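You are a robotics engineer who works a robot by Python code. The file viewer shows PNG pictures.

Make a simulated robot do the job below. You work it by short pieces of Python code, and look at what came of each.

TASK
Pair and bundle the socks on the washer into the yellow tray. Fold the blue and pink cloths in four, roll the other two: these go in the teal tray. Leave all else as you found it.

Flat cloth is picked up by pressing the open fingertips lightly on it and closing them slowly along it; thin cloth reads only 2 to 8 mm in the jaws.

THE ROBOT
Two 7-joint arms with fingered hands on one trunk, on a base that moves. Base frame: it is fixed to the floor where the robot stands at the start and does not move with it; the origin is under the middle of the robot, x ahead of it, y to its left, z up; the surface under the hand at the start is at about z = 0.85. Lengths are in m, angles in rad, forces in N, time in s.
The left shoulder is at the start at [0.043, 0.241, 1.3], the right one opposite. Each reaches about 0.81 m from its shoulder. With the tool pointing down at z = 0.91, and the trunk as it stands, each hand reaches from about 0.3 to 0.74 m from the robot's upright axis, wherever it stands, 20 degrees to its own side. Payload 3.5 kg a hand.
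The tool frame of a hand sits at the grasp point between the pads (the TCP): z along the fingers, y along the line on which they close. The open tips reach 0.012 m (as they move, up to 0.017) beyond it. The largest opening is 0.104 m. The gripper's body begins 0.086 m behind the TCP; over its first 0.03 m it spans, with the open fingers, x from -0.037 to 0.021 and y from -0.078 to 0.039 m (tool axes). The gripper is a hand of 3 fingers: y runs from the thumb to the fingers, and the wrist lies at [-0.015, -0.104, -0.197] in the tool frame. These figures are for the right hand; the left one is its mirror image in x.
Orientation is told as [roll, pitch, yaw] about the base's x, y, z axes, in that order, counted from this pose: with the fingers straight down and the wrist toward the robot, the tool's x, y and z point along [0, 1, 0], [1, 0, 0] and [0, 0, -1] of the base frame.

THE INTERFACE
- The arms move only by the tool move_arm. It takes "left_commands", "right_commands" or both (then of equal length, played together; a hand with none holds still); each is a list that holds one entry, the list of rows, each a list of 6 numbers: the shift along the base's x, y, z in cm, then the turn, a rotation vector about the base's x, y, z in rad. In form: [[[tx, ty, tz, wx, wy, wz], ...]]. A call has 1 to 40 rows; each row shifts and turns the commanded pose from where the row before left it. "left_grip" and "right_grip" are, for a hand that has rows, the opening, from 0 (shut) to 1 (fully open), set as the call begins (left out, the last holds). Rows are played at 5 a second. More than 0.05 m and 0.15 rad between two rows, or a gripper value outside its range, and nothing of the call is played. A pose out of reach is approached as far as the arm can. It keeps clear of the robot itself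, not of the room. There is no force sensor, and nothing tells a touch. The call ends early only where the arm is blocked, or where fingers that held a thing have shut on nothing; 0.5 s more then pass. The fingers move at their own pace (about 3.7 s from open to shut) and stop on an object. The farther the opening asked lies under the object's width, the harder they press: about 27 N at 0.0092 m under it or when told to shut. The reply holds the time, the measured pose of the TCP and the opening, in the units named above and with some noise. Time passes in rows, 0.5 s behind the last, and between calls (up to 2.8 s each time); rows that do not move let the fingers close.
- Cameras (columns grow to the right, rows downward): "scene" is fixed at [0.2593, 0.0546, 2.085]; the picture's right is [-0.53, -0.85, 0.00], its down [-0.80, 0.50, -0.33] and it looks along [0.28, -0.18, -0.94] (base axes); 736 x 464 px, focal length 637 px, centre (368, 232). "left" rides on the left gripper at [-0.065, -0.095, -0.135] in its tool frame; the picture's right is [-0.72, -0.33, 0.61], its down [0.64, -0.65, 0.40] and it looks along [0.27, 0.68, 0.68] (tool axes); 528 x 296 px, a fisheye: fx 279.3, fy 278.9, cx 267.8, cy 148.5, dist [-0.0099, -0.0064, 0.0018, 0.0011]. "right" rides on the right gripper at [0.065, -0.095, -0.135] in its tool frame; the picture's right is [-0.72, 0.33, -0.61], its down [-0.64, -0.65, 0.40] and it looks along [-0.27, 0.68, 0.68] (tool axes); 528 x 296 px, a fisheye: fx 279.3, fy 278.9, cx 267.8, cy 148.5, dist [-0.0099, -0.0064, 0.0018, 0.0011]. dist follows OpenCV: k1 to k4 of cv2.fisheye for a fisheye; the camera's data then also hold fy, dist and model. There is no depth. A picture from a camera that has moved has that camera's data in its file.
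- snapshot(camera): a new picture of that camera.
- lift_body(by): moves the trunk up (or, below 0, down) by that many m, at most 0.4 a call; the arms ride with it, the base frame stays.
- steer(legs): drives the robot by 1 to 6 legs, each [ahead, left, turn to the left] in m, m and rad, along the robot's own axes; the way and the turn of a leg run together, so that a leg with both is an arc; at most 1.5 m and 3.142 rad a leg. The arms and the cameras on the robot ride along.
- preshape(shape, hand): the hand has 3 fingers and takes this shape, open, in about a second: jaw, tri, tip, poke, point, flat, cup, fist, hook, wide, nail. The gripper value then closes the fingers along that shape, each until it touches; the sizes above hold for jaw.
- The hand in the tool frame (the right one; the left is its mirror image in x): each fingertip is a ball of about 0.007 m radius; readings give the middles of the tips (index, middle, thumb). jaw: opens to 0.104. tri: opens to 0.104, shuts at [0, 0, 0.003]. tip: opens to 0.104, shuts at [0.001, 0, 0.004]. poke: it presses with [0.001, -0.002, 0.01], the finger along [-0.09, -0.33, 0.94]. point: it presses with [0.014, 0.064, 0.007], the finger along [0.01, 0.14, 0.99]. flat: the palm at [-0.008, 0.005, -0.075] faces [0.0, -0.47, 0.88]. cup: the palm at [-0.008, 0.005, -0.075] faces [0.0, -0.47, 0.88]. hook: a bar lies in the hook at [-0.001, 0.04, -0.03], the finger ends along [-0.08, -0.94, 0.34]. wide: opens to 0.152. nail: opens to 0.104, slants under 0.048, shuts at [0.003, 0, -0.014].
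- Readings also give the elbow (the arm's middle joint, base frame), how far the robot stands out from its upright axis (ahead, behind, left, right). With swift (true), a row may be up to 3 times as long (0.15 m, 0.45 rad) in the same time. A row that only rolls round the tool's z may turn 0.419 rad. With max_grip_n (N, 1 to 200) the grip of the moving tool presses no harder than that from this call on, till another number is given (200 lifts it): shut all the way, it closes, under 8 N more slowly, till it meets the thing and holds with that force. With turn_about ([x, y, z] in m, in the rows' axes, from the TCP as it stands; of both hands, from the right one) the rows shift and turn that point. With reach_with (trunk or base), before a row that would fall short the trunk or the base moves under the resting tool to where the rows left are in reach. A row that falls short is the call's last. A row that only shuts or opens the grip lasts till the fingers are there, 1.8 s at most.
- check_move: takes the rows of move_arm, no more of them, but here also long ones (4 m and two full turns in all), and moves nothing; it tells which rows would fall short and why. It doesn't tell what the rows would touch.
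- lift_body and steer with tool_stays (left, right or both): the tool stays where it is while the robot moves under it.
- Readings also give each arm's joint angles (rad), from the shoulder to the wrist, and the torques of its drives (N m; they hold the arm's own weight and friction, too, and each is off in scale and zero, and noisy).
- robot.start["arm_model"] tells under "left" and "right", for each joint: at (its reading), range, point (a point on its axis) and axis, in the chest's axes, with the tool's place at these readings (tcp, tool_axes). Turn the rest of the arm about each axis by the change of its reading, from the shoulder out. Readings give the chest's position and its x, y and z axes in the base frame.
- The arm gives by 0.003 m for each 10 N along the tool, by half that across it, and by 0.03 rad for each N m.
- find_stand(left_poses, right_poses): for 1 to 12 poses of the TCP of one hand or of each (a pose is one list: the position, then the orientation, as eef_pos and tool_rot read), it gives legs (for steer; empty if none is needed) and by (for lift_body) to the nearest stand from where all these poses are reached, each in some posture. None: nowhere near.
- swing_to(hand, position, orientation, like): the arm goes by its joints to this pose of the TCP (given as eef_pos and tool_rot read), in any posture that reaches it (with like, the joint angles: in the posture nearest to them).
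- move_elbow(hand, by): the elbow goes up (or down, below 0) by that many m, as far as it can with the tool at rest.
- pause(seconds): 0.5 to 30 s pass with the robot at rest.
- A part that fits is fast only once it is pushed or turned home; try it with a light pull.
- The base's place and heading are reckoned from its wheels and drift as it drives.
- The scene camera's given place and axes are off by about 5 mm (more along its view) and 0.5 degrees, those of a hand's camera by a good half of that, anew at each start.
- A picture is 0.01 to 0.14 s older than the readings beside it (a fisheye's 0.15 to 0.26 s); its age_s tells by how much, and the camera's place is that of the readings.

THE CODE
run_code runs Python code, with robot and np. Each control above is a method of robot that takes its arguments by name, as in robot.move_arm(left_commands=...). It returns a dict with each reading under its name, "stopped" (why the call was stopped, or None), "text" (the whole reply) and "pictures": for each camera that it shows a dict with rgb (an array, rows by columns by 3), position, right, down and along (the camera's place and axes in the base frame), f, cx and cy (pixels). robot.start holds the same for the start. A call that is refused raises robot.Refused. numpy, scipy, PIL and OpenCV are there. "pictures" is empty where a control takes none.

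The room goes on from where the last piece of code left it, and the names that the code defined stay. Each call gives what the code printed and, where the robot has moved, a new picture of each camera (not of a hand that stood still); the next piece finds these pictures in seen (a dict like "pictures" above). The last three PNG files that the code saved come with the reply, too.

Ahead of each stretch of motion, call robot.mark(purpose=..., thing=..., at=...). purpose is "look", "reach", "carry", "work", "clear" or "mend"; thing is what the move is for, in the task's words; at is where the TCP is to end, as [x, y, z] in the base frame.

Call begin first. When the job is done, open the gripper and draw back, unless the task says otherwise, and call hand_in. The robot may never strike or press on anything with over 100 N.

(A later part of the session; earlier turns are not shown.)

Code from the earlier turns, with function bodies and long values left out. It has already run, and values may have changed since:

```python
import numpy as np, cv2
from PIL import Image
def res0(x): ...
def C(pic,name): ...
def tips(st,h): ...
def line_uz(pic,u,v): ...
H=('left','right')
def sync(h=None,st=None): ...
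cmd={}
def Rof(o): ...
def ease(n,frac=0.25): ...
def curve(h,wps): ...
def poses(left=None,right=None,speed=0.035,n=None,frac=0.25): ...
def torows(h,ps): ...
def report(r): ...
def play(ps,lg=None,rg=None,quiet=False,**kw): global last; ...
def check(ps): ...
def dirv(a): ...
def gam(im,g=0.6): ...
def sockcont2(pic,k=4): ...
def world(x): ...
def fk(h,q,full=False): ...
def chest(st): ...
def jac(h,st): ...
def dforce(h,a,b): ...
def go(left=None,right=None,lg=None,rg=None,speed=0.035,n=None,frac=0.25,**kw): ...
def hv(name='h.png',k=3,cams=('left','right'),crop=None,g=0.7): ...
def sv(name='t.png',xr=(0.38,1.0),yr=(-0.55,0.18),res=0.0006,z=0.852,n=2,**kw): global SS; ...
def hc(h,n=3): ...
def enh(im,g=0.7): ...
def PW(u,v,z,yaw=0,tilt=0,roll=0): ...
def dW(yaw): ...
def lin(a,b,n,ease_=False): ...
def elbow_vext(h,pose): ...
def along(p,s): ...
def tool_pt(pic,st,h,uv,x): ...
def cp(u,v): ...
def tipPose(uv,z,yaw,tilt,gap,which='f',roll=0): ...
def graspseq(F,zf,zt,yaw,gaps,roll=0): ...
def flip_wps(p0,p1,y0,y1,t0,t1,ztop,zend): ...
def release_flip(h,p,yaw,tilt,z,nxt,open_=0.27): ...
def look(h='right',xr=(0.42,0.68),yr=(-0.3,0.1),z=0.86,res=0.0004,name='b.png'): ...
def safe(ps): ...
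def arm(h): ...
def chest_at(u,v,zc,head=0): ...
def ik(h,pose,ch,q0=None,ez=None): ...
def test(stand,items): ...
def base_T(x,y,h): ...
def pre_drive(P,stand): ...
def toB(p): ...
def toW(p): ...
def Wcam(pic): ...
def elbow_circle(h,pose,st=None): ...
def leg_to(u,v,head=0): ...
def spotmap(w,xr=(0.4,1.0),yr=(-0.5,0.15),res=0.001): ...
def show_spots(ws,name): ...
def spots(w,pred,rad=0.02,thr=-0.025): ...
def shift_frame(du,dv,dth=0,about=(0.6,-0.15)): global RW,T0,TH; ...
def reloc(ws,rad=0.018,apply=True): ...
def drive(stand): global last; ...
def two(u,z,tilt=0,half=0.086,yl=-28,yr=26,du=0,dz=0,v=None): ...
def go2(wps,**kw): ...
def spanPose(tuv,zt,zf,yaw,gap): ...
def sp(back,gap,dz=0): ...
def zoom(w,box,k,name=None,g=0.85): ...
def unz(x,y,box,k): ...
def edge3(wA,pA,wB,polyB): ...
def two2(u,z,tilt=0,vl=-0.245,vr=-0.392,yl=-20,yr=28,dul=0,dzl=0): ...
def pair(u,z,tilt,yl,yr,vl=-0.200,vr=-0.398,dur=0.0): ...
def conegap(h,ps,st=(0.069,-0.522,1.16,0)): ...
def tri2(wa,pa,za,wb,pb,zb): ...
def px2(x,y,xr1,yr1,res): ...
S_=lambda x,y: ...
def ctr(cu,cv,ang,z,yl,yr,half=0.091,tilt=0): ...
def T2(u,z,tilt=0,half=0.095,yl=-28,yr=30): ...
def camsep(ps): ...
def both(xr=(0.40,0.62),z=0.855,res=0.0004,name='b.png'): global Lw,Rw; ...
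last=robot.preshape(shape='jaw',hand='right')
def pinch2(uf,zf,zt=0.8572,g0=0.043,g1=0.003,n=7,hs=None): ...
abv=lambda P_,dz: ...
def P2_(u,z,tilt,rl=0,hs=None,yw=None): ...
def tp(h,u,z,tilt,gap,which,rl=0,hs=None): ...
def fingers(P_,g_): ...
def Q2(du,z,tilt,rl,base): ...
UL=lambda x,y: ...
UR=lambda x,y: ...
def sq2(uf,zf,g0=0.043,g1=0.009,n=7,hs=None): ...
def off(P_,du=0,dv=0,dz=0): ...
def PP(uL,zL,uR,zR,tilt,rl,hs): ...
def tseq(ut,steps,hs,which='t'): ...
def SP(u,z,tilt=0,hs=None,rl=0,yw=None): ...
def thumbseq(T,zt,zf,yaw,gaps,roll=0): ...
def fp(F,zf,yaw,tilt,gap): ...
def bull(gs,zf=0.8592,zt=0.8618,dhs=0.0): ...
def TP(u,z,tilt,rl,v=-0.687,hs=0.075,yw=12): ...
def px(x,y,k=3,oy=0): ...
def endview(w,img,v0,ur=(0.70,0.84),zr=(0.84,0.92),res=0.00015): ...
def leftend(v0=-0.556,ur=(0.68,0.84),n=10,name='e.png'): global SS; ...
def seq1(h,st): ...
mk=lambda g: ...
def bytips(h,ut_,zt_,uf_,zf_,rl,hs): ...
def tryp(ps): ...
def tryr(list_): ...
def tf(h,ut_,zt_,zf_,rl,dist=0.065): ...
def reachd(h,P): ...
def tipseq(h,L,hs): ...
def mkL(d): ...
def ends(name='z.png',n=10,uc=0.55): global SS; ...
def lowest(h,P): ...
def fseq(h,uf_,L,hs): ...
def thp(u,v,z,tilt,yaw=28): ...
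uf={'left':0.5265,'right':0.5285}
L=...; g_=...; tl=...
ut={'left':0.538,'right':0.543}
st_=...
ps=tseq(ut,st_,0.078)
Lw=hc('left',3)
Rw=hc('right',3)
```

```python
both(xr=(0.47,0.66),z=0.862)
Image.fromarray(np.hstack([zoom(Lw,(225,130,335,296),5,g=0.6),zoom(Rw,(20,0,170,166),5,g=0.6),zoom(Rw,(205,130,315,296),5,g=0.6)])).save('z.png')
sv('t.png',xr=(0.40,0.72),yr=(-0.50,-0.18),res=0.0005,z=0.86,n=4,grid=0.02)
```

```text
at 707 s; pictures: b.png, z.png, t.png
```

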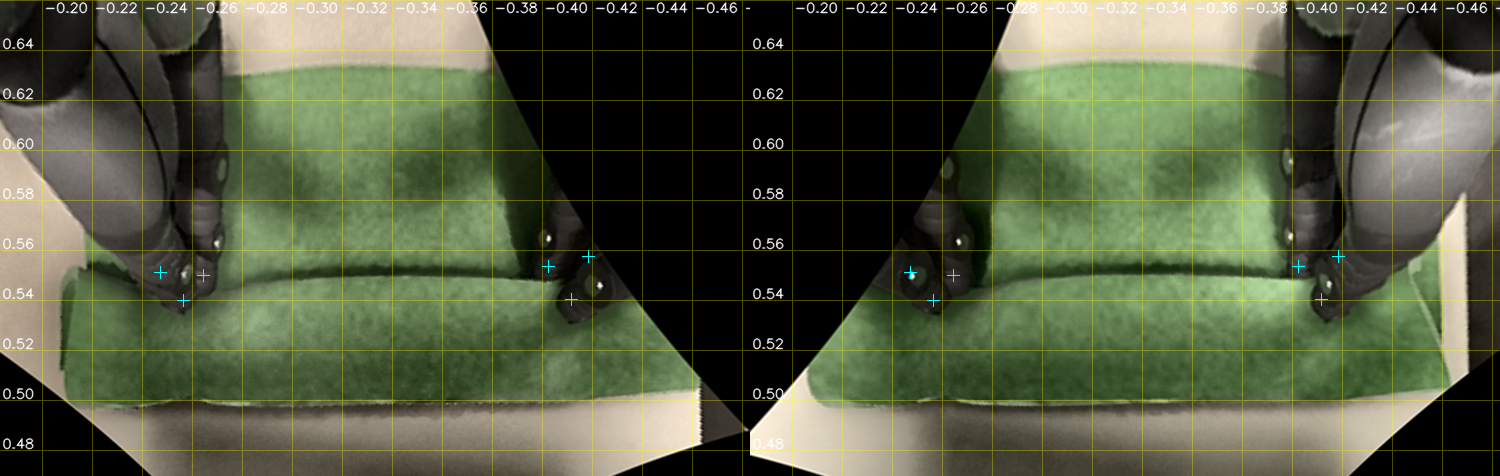

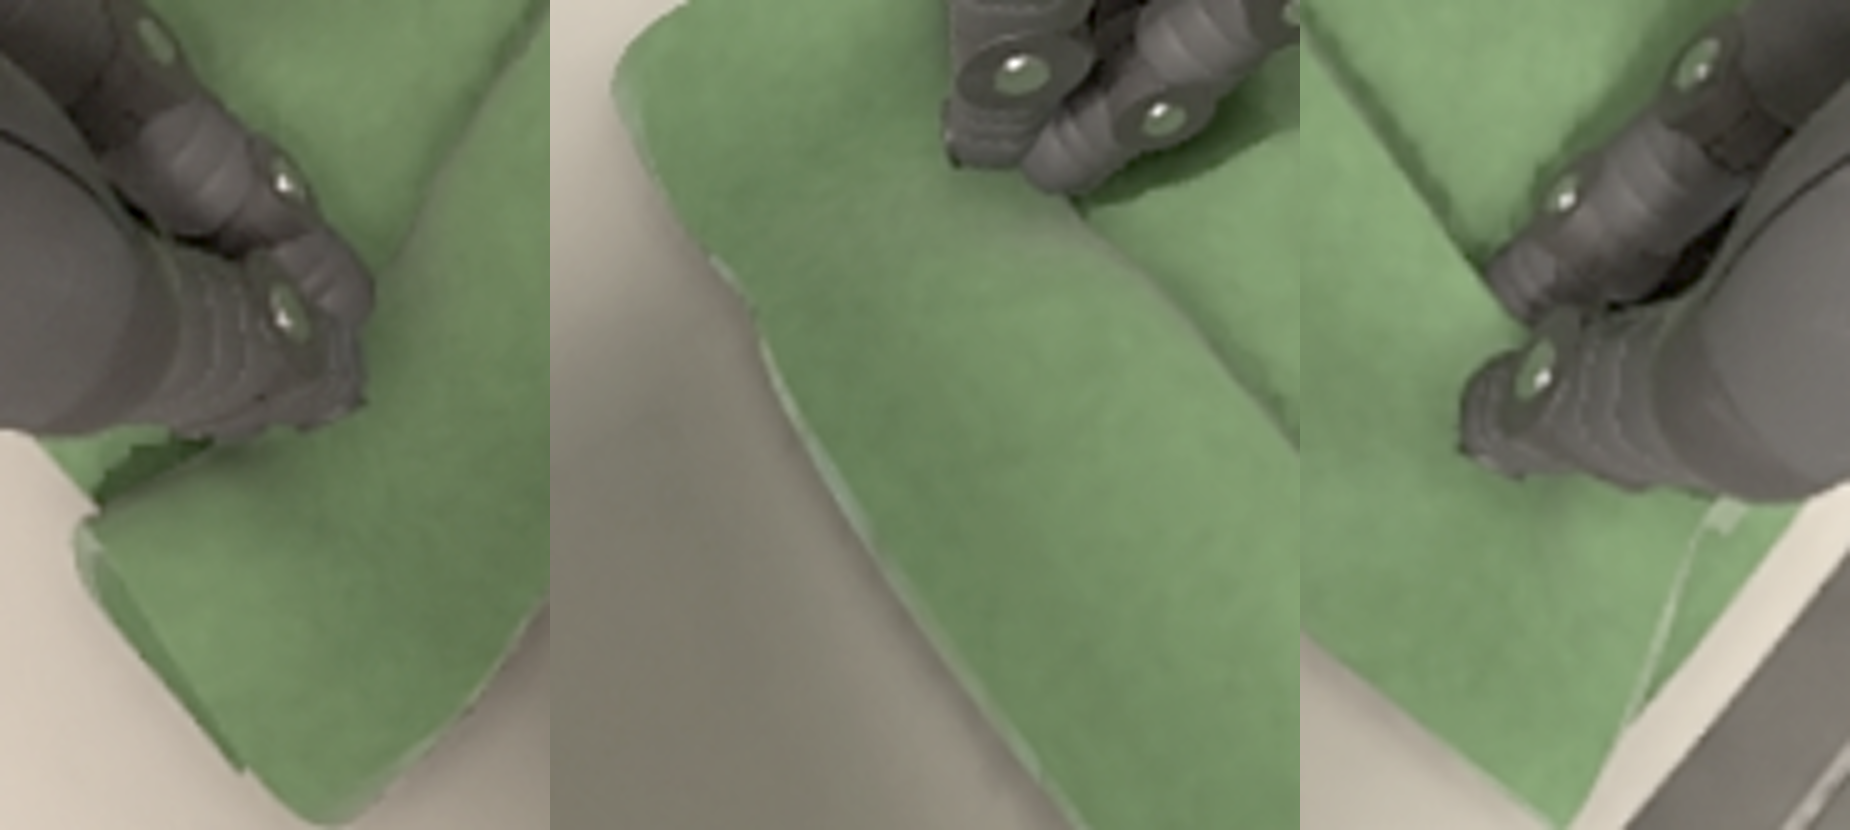

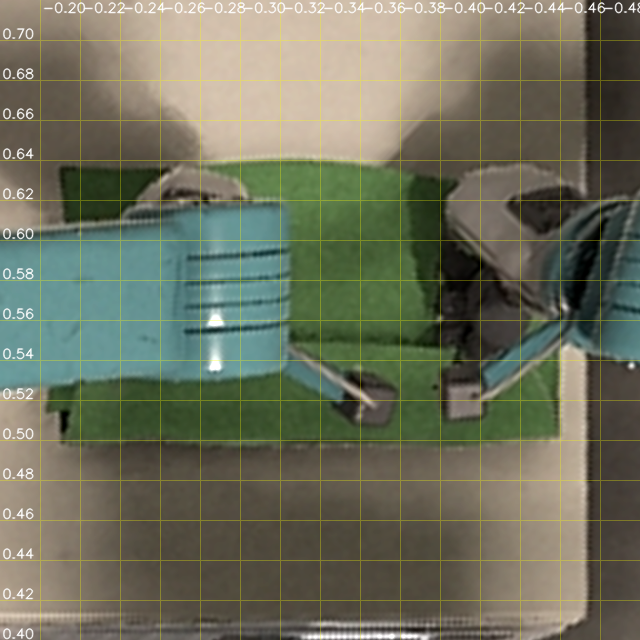

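```python
Ll=[(0.553,0.8642,25,0.002,0),(0.556,0.864,32,0.007,1),(0.556,0.8638,38,0.012,2),(0.552,0.8638,42,0.016,3),(0.547,0.8638,43,0.016,3),(0.543,0.8638,43,0.016,3),(0.541,0.8638,43,0.016,3)]
pl=fseq('left',0,Ll,0.074)
pr=[PP(0,0.87,u,z,t,r,0.0755)[1] for u,z,t,r in [(0.552,0.872,22,0),(0.552,0.8735,26,1),(0.551,0.874,30,2),(0.548,0.874,33,3),(0.544,0.874,35,3),(0.541,0.873,36,3),(0.539,0.872,36,3)]]
ps={'left':pl,'right':pr}; print(camsep(ps))
play(safe(ps),lg=0.016/0.104)
print(last['left_fingertips'],last['right_fingertips'])
for h in H: print(np.round(toW(tips(last,h)),4))
both(xr=(0.47,0.66),z=0.862)
ends(uc=0.52)
sv('t.png',xr=(0.40,0.72),yr=(-0.50,-0.18),res=0.0005,z=0.86,n=4,grid=0.02)
```

```text
0.03503170260606658
t 708.5 stopped None
  l [ 0.5704 -0.114   0.8768] W [ 0.5338 -0.2569] err mm [1.1 0.4 0.2] rot [ 0.001 -0.007  0.001] gap 0.0148 tipz [0.8639 0.8637 0.8859] tq [14.15, 0.22, 5.69, -1.24, 0.11, -0.04, -0.03]
  r [ 0.61   -0.2612  0.8718] W [ 0.539  -0.4092] err mm [ 0.2 -0.7 -0.2] rot [ 0.003 -0.002  0.001] gap 0.0 tipz [0.8672 0.8642 0.8746] tq [13.24, 0.19, 5.93, 0.01, 0.04, 0.0, -0.03]
  rows 7 wall 8 s
[[-0.006, 0.0151, 0.004], [0.0109, 0.0148, 0.0036], [-0.0001, -0.0173, 0.0035]] [[0.0046, 0.0033, 0.0036], [-0.0105, 0.0055, 0.0048], [-0.0013, -0.0118, 0.005]]
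[[ 0.541  -0.2647  0.8639]
 [ 0.544  -0.2481  0.8637]
 [ 0.519  -0.254   0.8859]]
[[ 0.5387 -0.4044  0.8672]
 [ 0.5425 -0.4189  0.8642]
 [ 0.527  -0.4129  0.8746]]
at 709 s; pictures: scene, right, left, b.png, z.png, t.png
```

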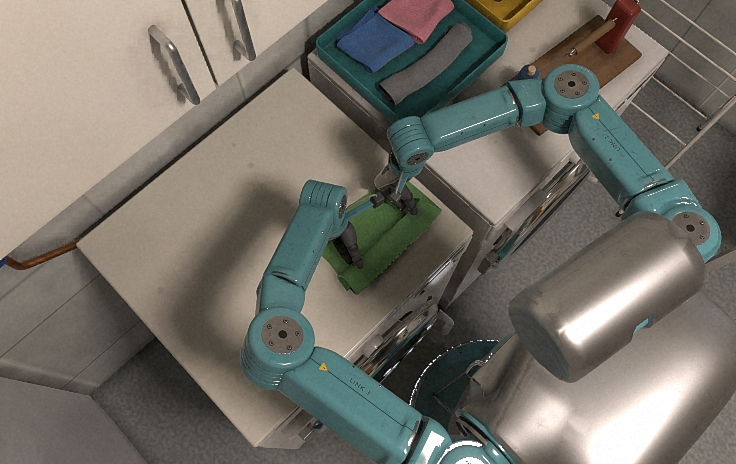

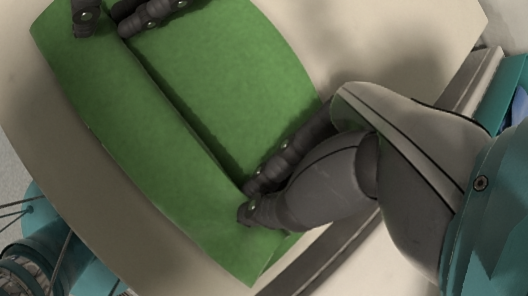

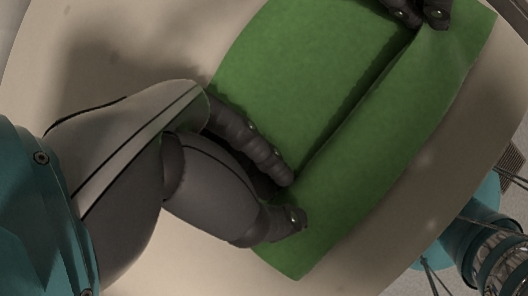

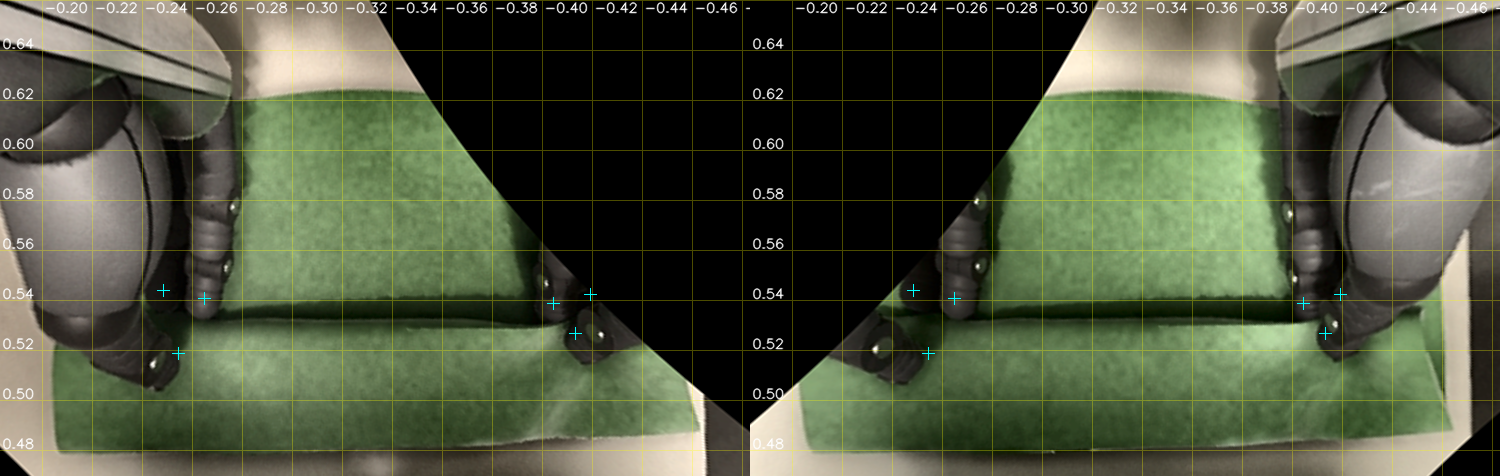

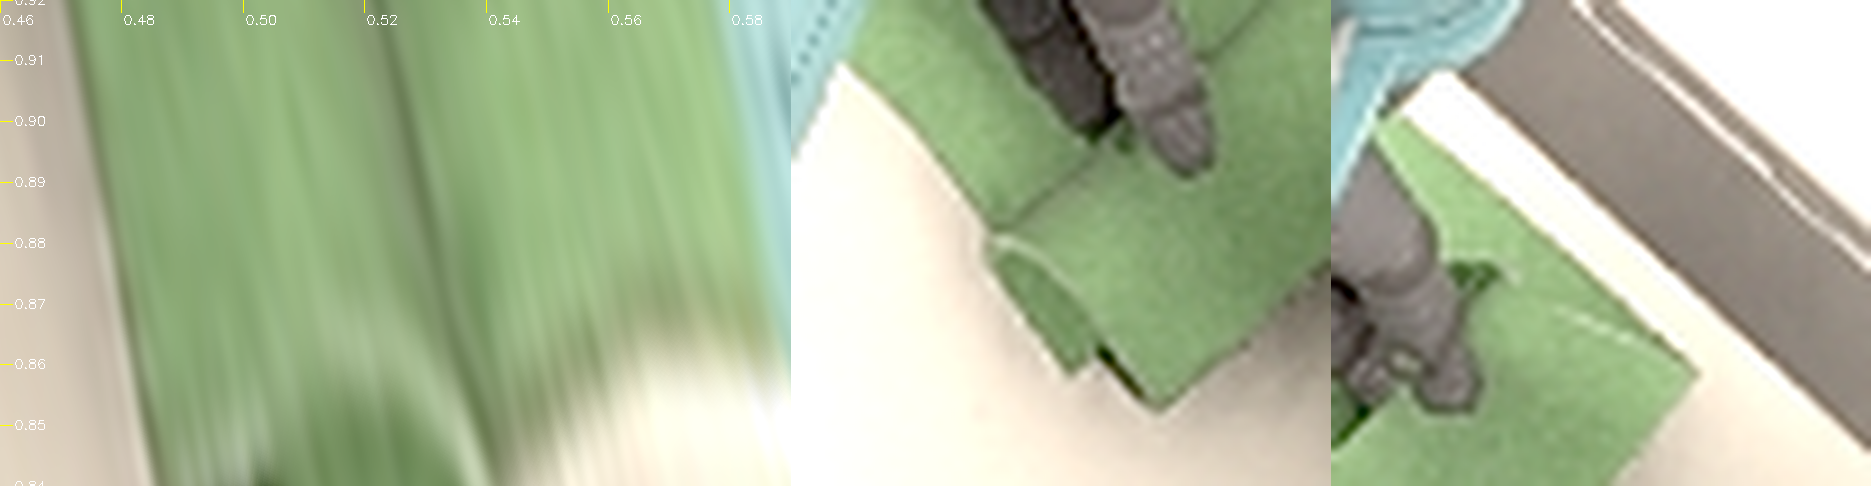

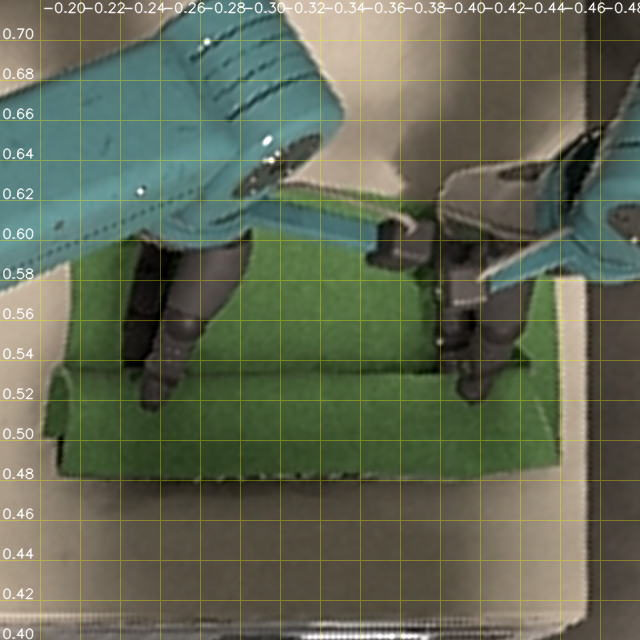

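```python
ps={}
Ls={'left':[(0.524,0.885,0.546,0.866,3),(0.531,0.884,0.555,0.868,2),(0.538,0.880,0.564,0.868,2),(0.543,0.875,0.570,0.866,1),(0.545,0.870,0.573,0.864,0),(0.545,0.8665,0.5735,0.862,0),(0.545,0.8642,0.5738,0.8598,0)],
    'right':[(0.527,0.877,0.544,0.866,3),(0.529,0.880,0.550,0.867,2),(0.534,0.880,0.559,0.868,2),(0.540,0.877,0.567,0.868,1),(0.545,0.872,0.573,0.866,0),(0.546,0.8675,0.5745,0.863,0),(0.546,0.8642,0.5748,0.8598,0)]}
for h in H: ps[h],g_,tl=tipseq(h,Ls[h],0.070); print(g_,tl)
print(camsep(ps),np.round(torows('left',ps['left']),2))
```

```text
0.015770360114062805 [np.float64(40.2), np.float64(33.1), np.float64(24.3), np.float64(18.1), np.float64(11.8), np.float64(8.8), np.float64(8.5)]
0.015770360114062805 [np.float64(32.3), np.float64(31.2), np.float64(25.2), np.float64(18.1), np.float64(11.8), np.float64(8.8), np.float64(8.5)]
0.030941686999431423 [[ 0.54 -0.28  0.16  0.   -0.05  0.  ]
 [ 0.74  0.2   0.08  0.02 -0.12 -0.01]
 [ 0.73  0.2  -0.17  0.   -0.15 -0.  ]
 [ 0.5   0.13 -0.34  0.02 -0.11 -0.01]
 [ 0.2   0.06 -0.34  0.02 -0.11 -0.  ]
 [ 0.    0.01 -0.27  0.   -0.05  0.  ]
 [ 0.01  0.01 -0.22  0.   -0.    0.  ]]
at 709 s; pictures: none, as the robot has not moved
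```

```python
Ls['left'][2]=(0.538,0.881,0.5635,0.868,2)
for h in H: ps[h],g_,tl=tipseq(h,Ls[h],0.077)
print(camsep(ps))
robot.mark(purpose='work',thing='green cloth',at=list(map(float,(ps['left'][-1][0]+ps['right'][-1][0])/2)))
play(safe(ps),rg=0.016/0.104,max_grip_n=25)
for h in H: print(np.round(toW(tips(last,h)),4))
both(xr=(0.47,0.66),z=0.862)
Image.fromarray(np.vstack([cv2.resize(enh(w['rgb']),None,fx=2,fy=2) for w in (Lw,Rw)])).save('h.png')
```

```text
0.04448077585077611
t 710.3 stopped None
  l [ 0.5949 -0.1042  0.8665] W [ 0.5599 -0.2529] err mm [-0.   0.2  1. ] rot [-0.002 -0.003 -0.   ] gap 0.0157 tipz [0.8604 0.8611 0.8655] tq [11.98, 0.01, 5.15, -0.82, -0.11, 0.03, -0.03]
  r [ 0.6321 -0.2598  0.8669] W [ 0.5609 -0.4129] err mm [-0.1  0.1  1.4] rot [ 0.001 -0.003 -0.002] gap 0.0176 tipz [0.8604 0.861  0.8669] tq [10.57, -0.13, 5.08, 0.0, -0.37, 0.08, 0.04]
  rows 7 wall 8 s
[[ 0.5727 -0.2618  0.8604]
 [ 0.5772 -0.2447  0.8611]
 [ 0.5427 -0.2493  0.8655]]
[[ 0.574  -0.4038  0.8604]
 [ 0.577  -0.4201  0.861 ]
 [ 0.5441 -0.4171  0.8669]]
at 710 s; pictures: scene, right, left, b.png, h.png
```

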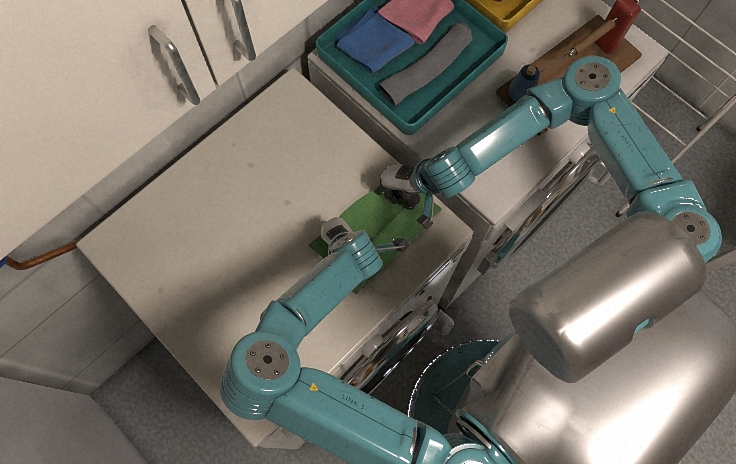

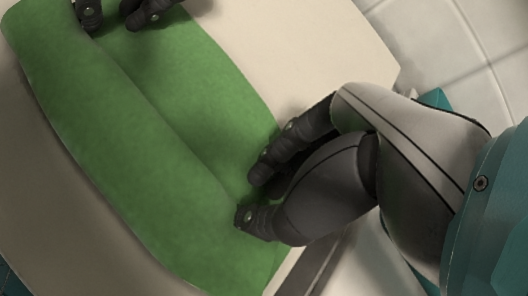

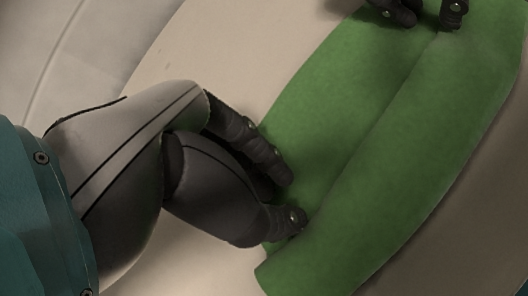

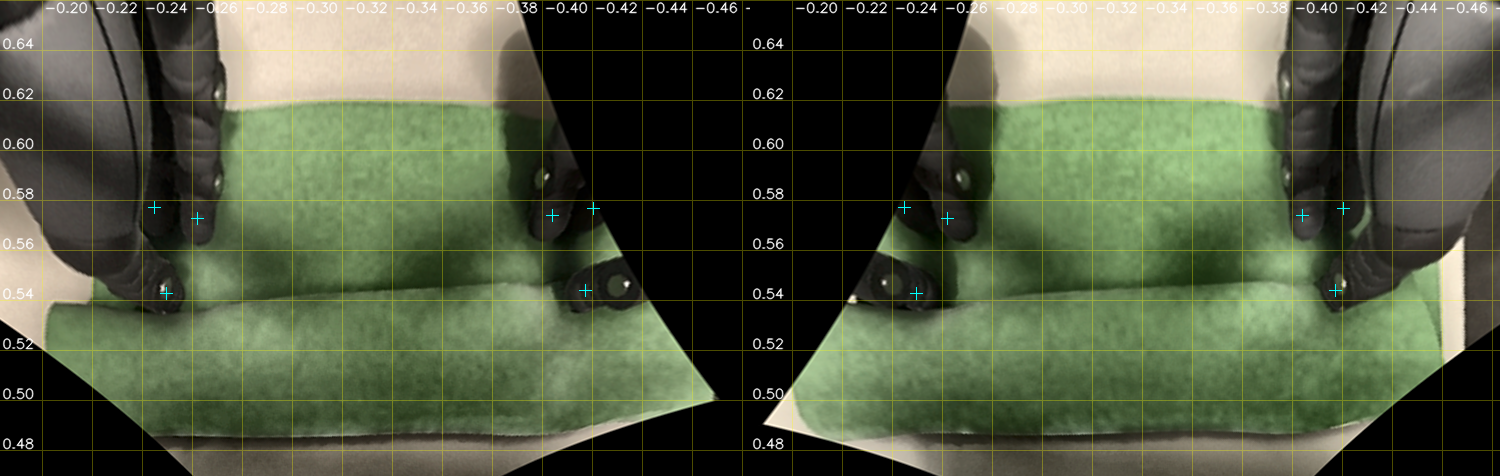

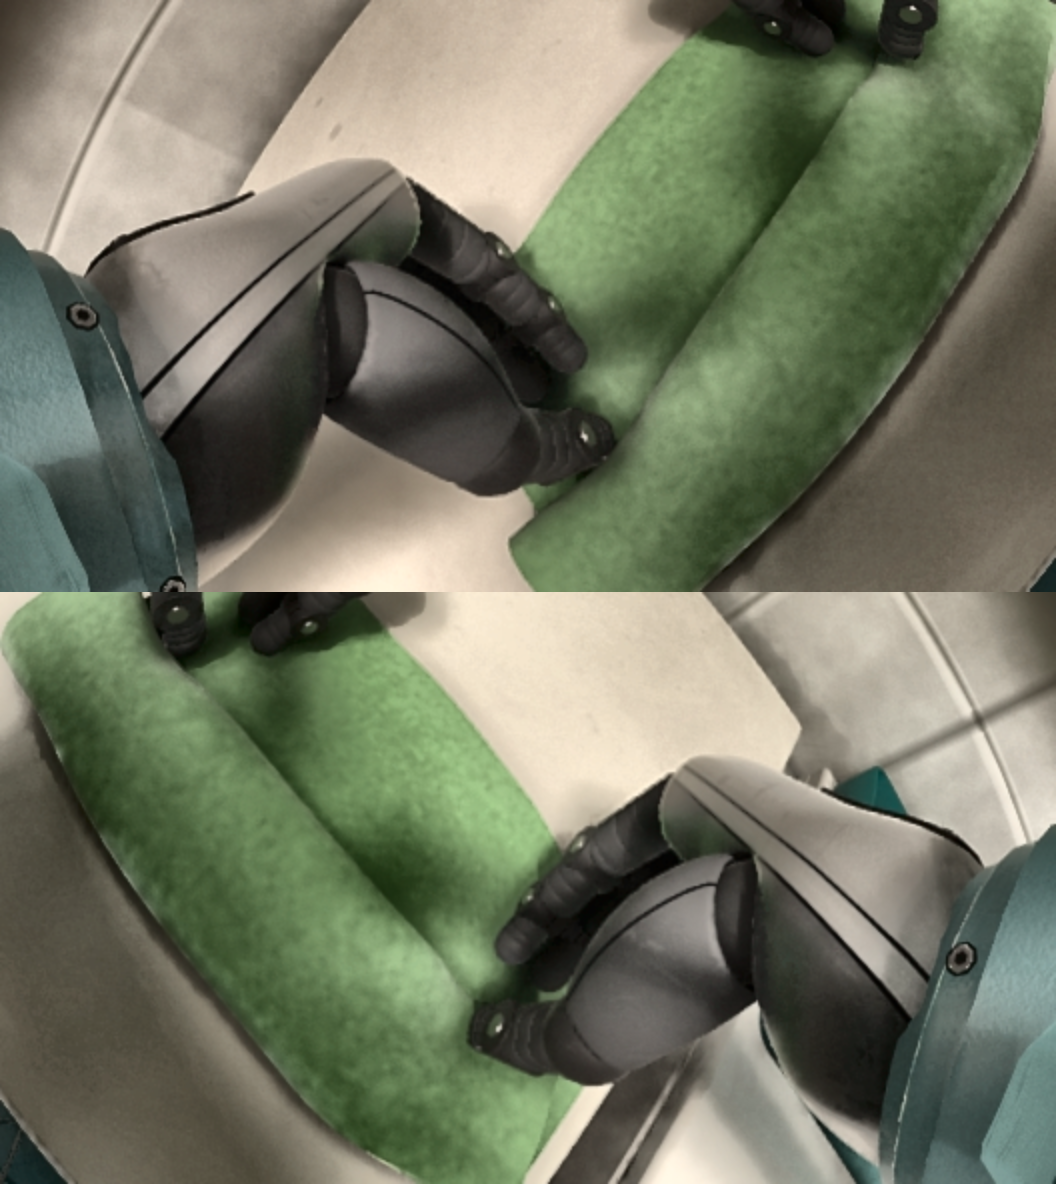

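```python
pr,g_,tl=tipseq('right',[(0.547,0.872,0.577,0.865,0),(0.553,0.874,0.583,0.867,0),(0.557,0.869,0.587,0.863,0),(0.557,0.8635,0.5872,0.8595,0)],0.076)
play(safe({'right':pr}),quiet=True)
print(np.round(toW(tips(last,'right')),4))
S={'left':(0.5445,0.5738,0.538,0.591,0.077),'right':(0.557,0.5872,0.540,0.595,0.076)}
ps={};G_={}
for h in H:
    a,b,c,d,hs_=S[h]
    L=[(a+(c-a)*s,0.8635,b+(d-b)*s,0.8597,0) for s in [0.2,0.4,0.6,0.8,1,1]]
    ps[h],G_[h],tl=tipseq(h,L,hs_-0.002)
print(G_,camsep(ps))
play(safe(ps),lg=G_['left']/0.104,rg=G_['right']/0.104)
for h in H: print(np.round(toW(tips(last,h)),4))
both(xr=(0.47,0.66),z=0.862)
Image.fromarray(np.vstack([cv2.resize(enh(w['rgb']),None,fx=2,fy=2) for w in (Lw,Rw)])).save('h.png')
sv('t.png',xr=(0.40,0.72),yr=(-0.50,-0.18),res=0.0005,z=0.86,n=4,grid=0.02)
```

```text
[[ 0.5858 -0.4035  0.8598]
 [ 0.5887 -0.4199  0.8604]
 [ 0.5571 -0.4152  0.8655]]
{'left': np.float64(0.040317137626833054), 'right': np.float64(0.04235699054265285)} 0.06319206352358651
t 713.0 stopped None
  l [ 0.6    -0.1027  0.8663] W [ 0.5652 -0.2526] err mm [ 0.5 -0.1  1.2] rot [ 0.    -0.    -0.002] gap 0.0363 tipz [0.8608 0.8612 0.8654] tq [12.51, -0.11, 5.22, -0.51, -0.29, -0.05, 0.03]
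  r [ 0.6387 -0.2586  0.8661] W [ 0.5676 -0.4132] err mm [-0.1 -0.4  1. ] rot [ 0.003 -0.001 -0.002] gap 0.0377 tipz [0.8607 0.8606 0.8653] tq [11.58, -0.01, 5.58, 0.4, -0.29, -0.05, 0.02]
  rows 6 wall 8 s
[[ 0.5893 -0.2634  0.8608]
 [ 0.5937 -0.2475  0.8612]
 [ 0.5394 -0.2465  0.8654]]
[[ 0.5945 -0.4021  0.8607]
 [ 0.5964 -0.4183  0.8606]
 [ 0.538  -0.4195  0.8653]]
at 713 s; pictures: scene, right, left, b.png, h.png, t.png
```

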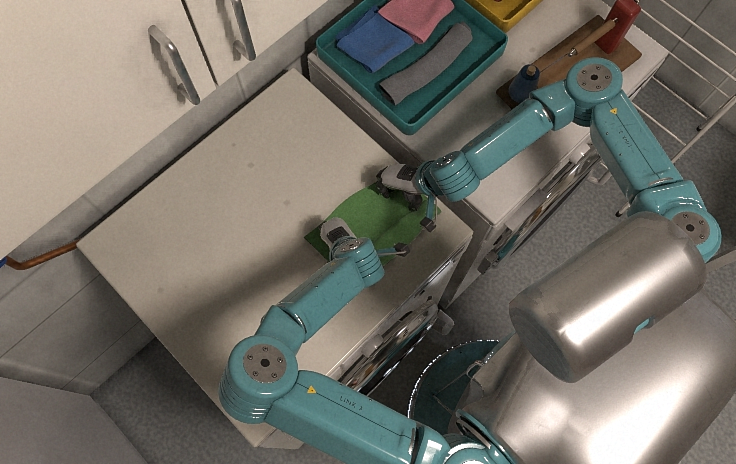

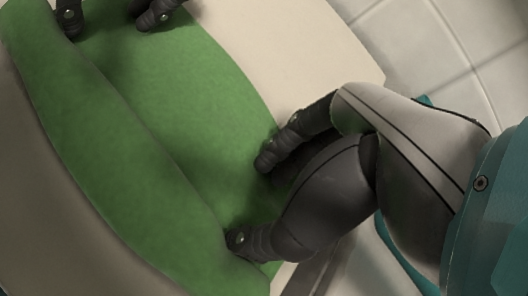

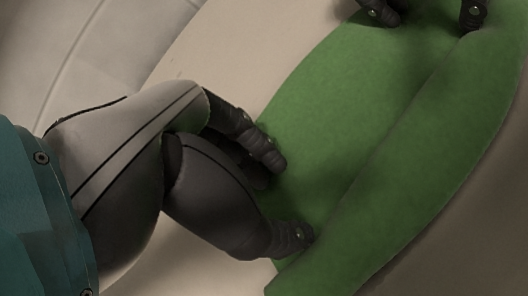

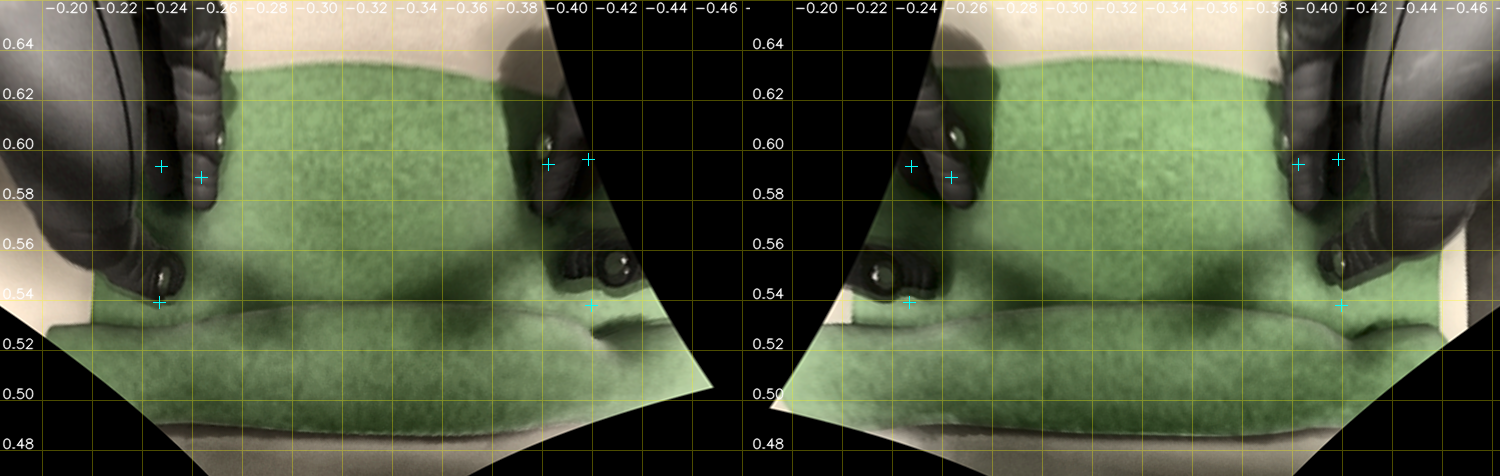

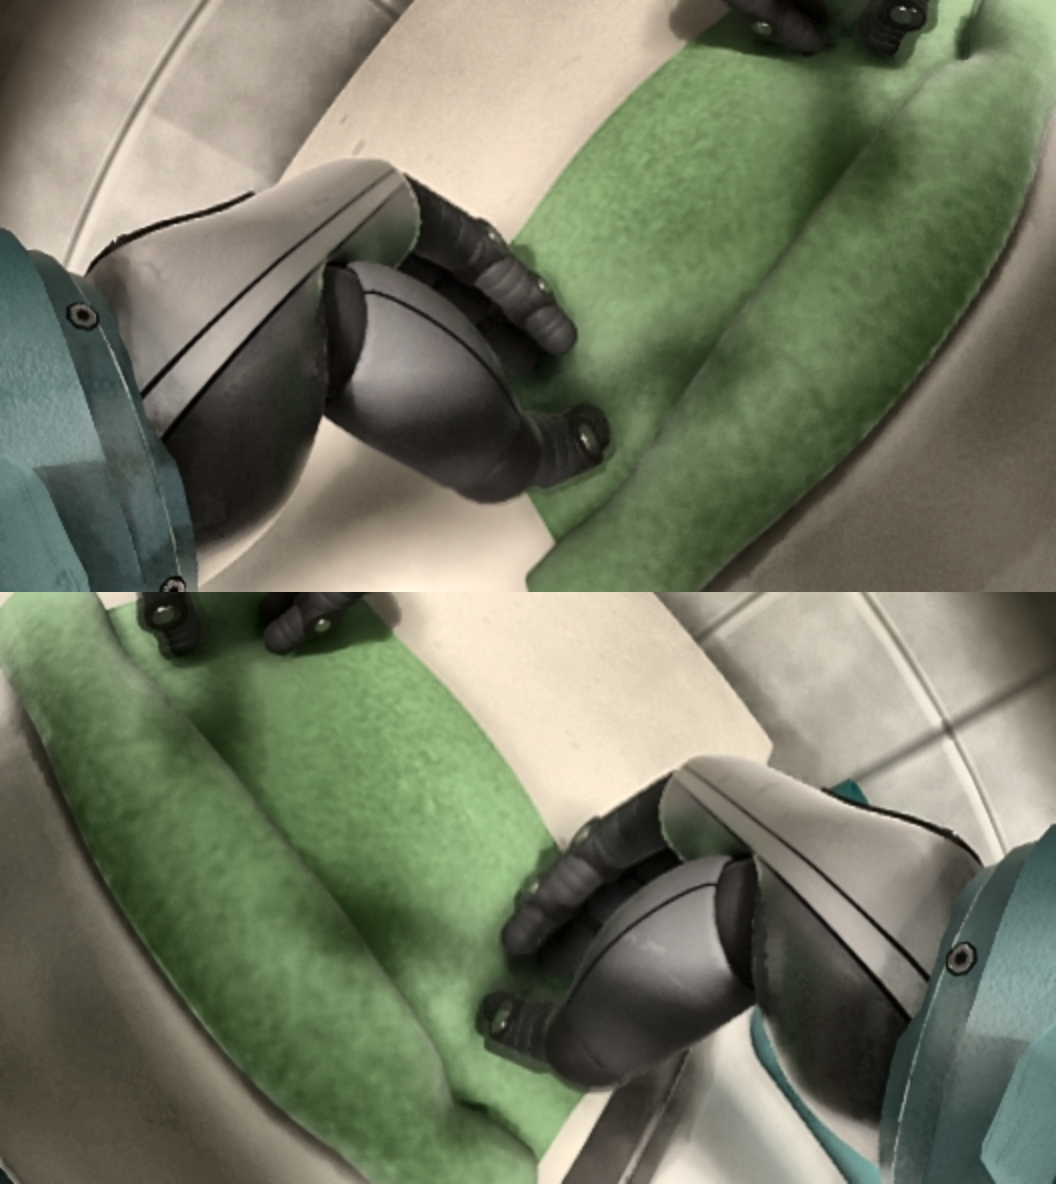

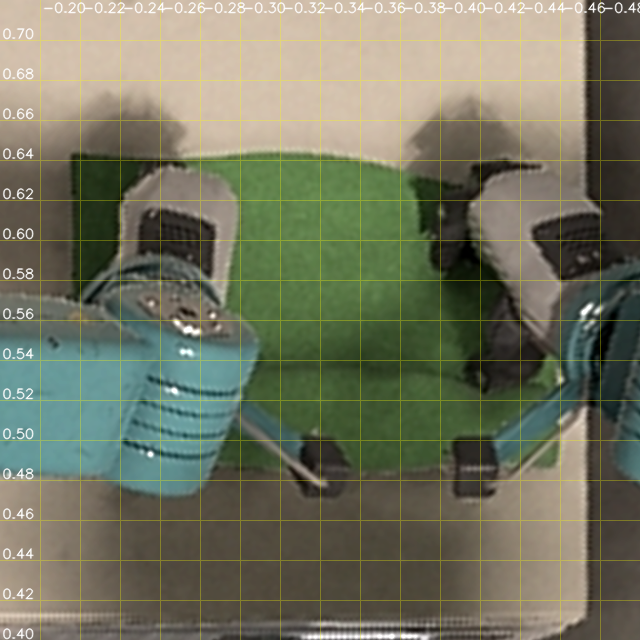

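```python
HS=0.068
uf={'left':0.522,'right':0.521}
seqs=sq2((uf['left'],uf['right']),(0.868,0.868),g0=0.046,g1=0.010,n=8)
robot.mark(purpose='reach',thing='green cloth',at=[float(x) for x in (seqs['left'][0][0]+seqs['right'][0][0])/2])
wl={h:[off(cmd[h],0.003,0,0.022),off(seqs[h][0],0.040,0,0.042),off(seqs[h][0],0.012,0,0.040),abv(seqs[h][0],0.030)] for h in H}
ps=poses(wl['left'],wl['right'],n=9); print(camsep(ps)); safe(ps); play(ps,lg=0.046/0.104,rg=0.046/0.104)
for h in H: print(np.round(toW(tips(last,h)),4))
both(xr=(0.45,0.66),z=0.864)
Image.fromarray(np.vstack([cv2.resize(enh(w['rgb']),None,fx=2,fy=2) for w in (Lw,Rw)])).save('h.png')
sv('t.png',xr=(0.40,0.72),yr=(-0.50,-0.18),res=0.0005,z=0.86,n=4,grid=0.02)
```

```text
0.0688237308781426
t 715.7 stopped None
  l [ 0.5308 -0.125   0.8963] W [ 0.4928 -0.2586] err mm [0.2 0.2 0.3] rot [-0.002  0.001 -0.001] gap 0.0456 tipz [0.8979 0.8978 0.8886] tq [10.58, -0.28, 5.19, -0.01, -0.81, -0.3, 0.08]
  r [ 0.5627 -0.2697  0.8963] W [ 0.491  -0.4068] err mm [-0.6  0.4  0.3] rot [ 0.003  0.    -0.002] gap 0.0458 tipz [0.8975 0.8984 0.8879] tq [9.69, 0.19, 5.24, 0.7, -0.62, -0.11, 0.0]
  rows 9 wall 5 s
[[ 0.5213 -0.2715  0.8979]
 [ 0.5245 -0.2542  0.8978]
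 [ 0.4626 -0.2522  0.8886]]
[[ 0.5205 -0.3943  0.8975]
 [ 0.5227 -0.4109  0.8984]
 [ 0.4618 -0.4126  0.8879]]
at 716 s; pictures: scene, right, left, b.png, h.png, t.png
```

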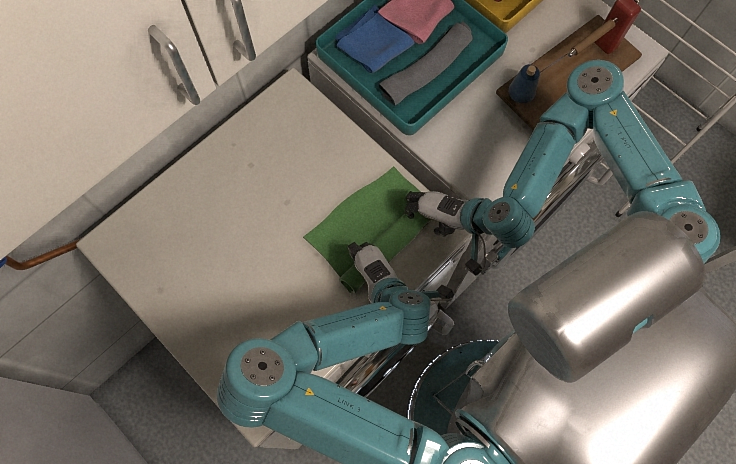

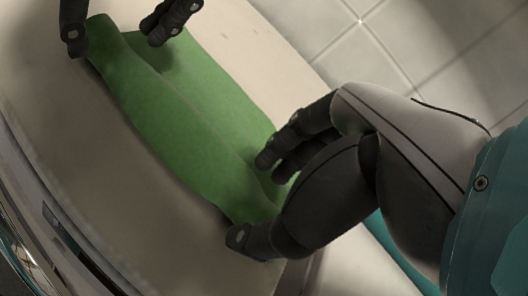

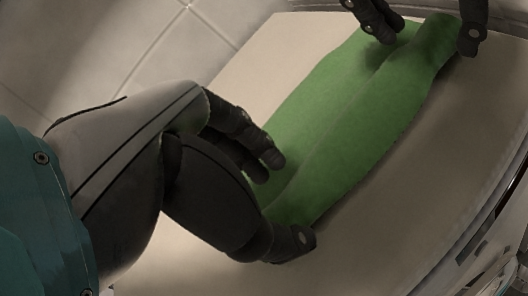

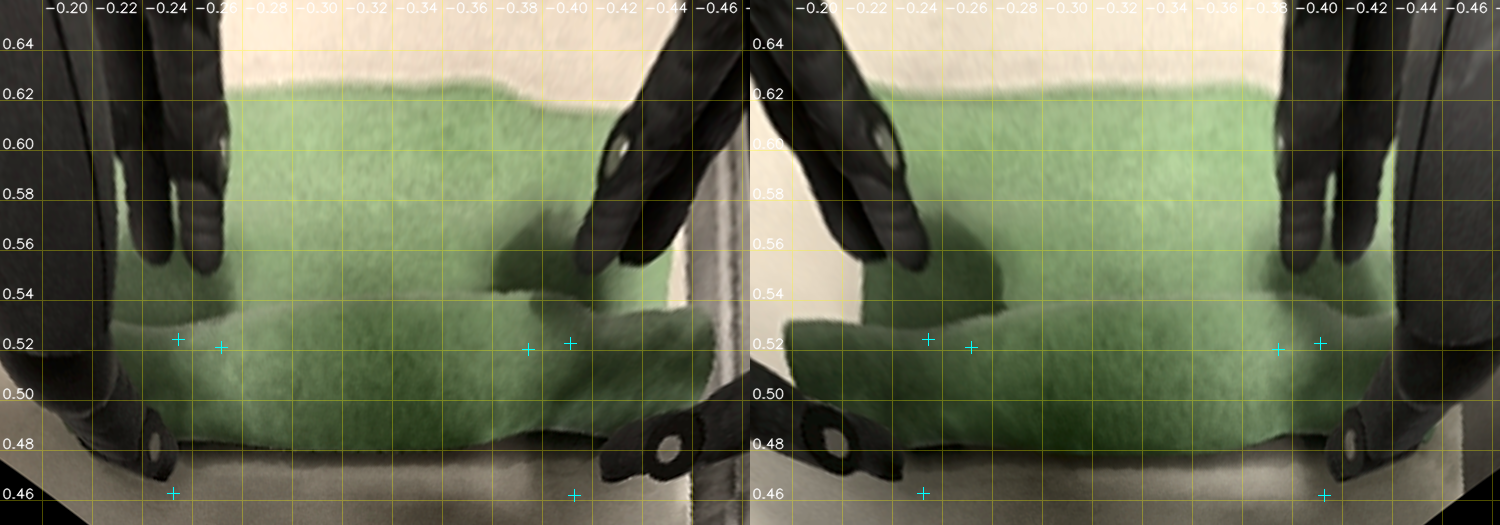

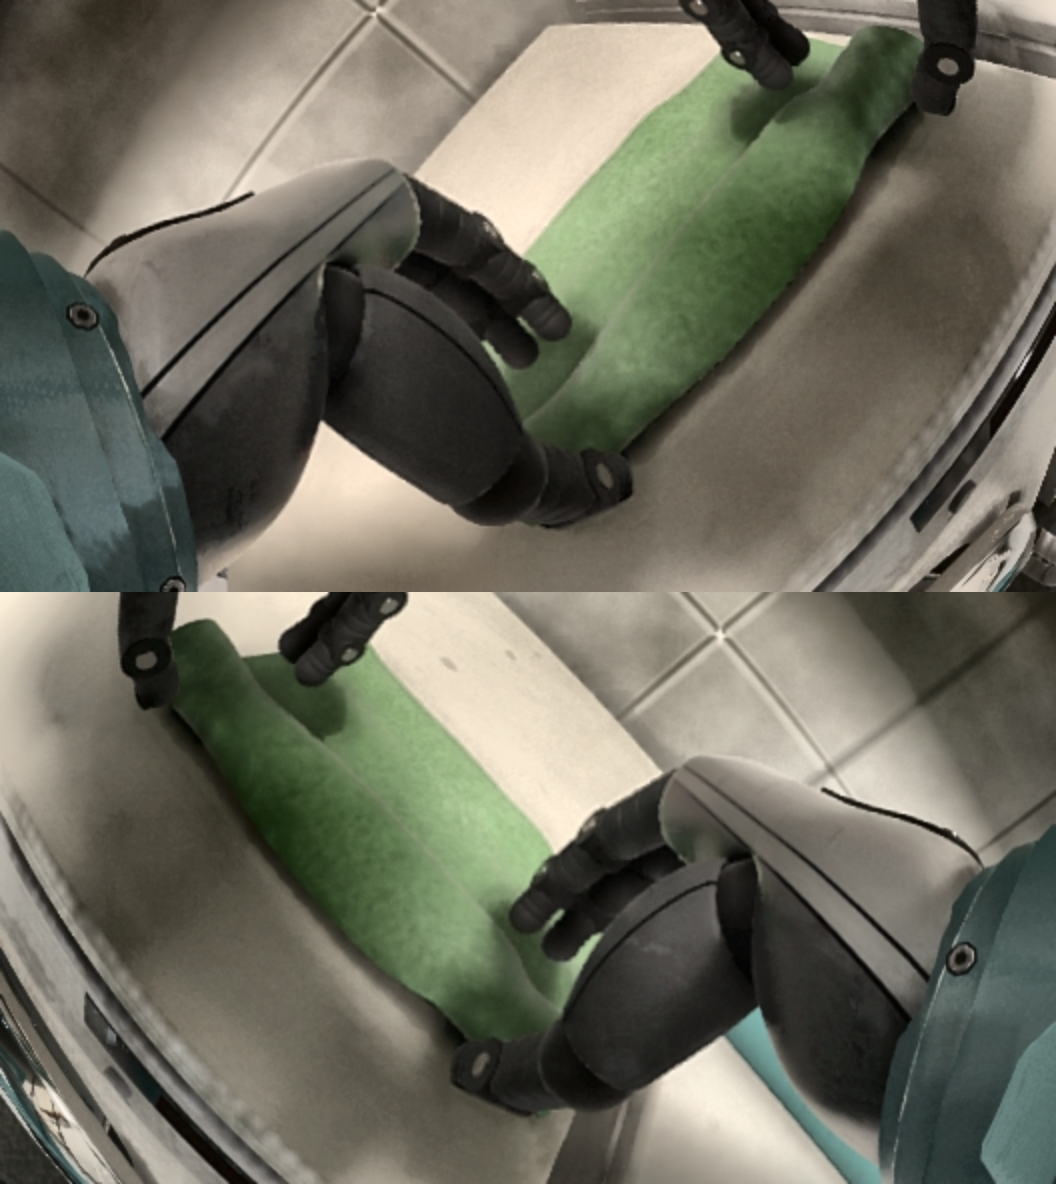

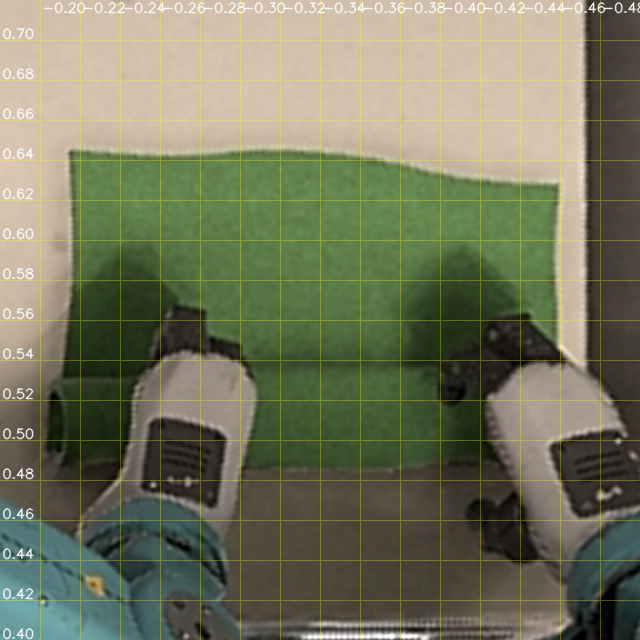

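```python
def sq3(uf,zf,g0,g1,n=8,zt=0.8598):
    return {h:pinch2(uf,z,zt=zt,g0=g0,g1=g1,n=n)[h] for h,z in zip(H,zf)}
seqs=sq3((0.520,0.524),(0.868,0.868),0.046,0.009)
ps={h:lin(cmd[h],seqs[h][0],4,True) for h in H}; safe(ps); play(ps,quiet=True)
for h in H: print(np.round(toW(tips(last,h)),4))
ps={h:seqs[h][1:] for h in H}; print(camsep(ps))
robot.mark(purpose='work',thing='green cloth',at=[float(x) for x in (ps['left'][-1][0]+ps['right'][-1][0])/2])
safe(ps); play(ps,lg=0,rg=0,max_grip_n=10)
print(last['left_fingertips'],last['right_fingertips'])
Lw=hc('left',3); Rw=hc('right',3)
Image.fromarray(np.vstack([cv2.resize(enh(w['rgb']),None,fx=2,fy=2) for w in (Lw,Rw)])).save('h.png')
ends(uc=0.52)
```

```text
[[ 0.5194 -0.272   0.8682]
 [ 0.5226 -0.2547  0.8681]
 [ 0.4604 -0.2527  0.8613]]
[[ 0.5226 -0.3947  0.8693]
 [ 0.5261 -0.412   0.8696]
 [ 0.4649 -0.4138  0.8615]]
0.06749142997555979
t 719.1 stopped None
  l [ 0.5469 -0.1251  0.8694] W [ 0.5084 -0.2624] err mm [0.1 0.2 2.1] rot [-0.005 -0.003 -0.   ] gap 0.0 tipz [0.8669 0.8678 0.8602] tq [9.39, 0.25, 3.67, 1.08, -0.25, -0.23, 0.03]
  r [ 0.5826 -0.2612  0.87  ] W [ 0.5123 -0.403 ] err mm [-0.   0.5  2.7] rot [ 0.005 -0.004  0.001] gap 0.0057 tipz [0.8678 0.8678 0.8599] tq [7.09, 0.29, 2.98, 0.82, 0.23, -0.11, -0.04]
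  rows 7 wall 11 s
[[-0.0073, 0.0053, 0.0047], [0.0116, 0.0085, 0.0049], [-0.0006, -0.0159, 0.0038]] [[0.0059, 0.0081, 0.0055], [-0.0112, 0.0076, 0.0052], [0.0011, -0.0187, 0.0037]]
at 720 s; pictures: scene, right, left, h.png, z.png
```

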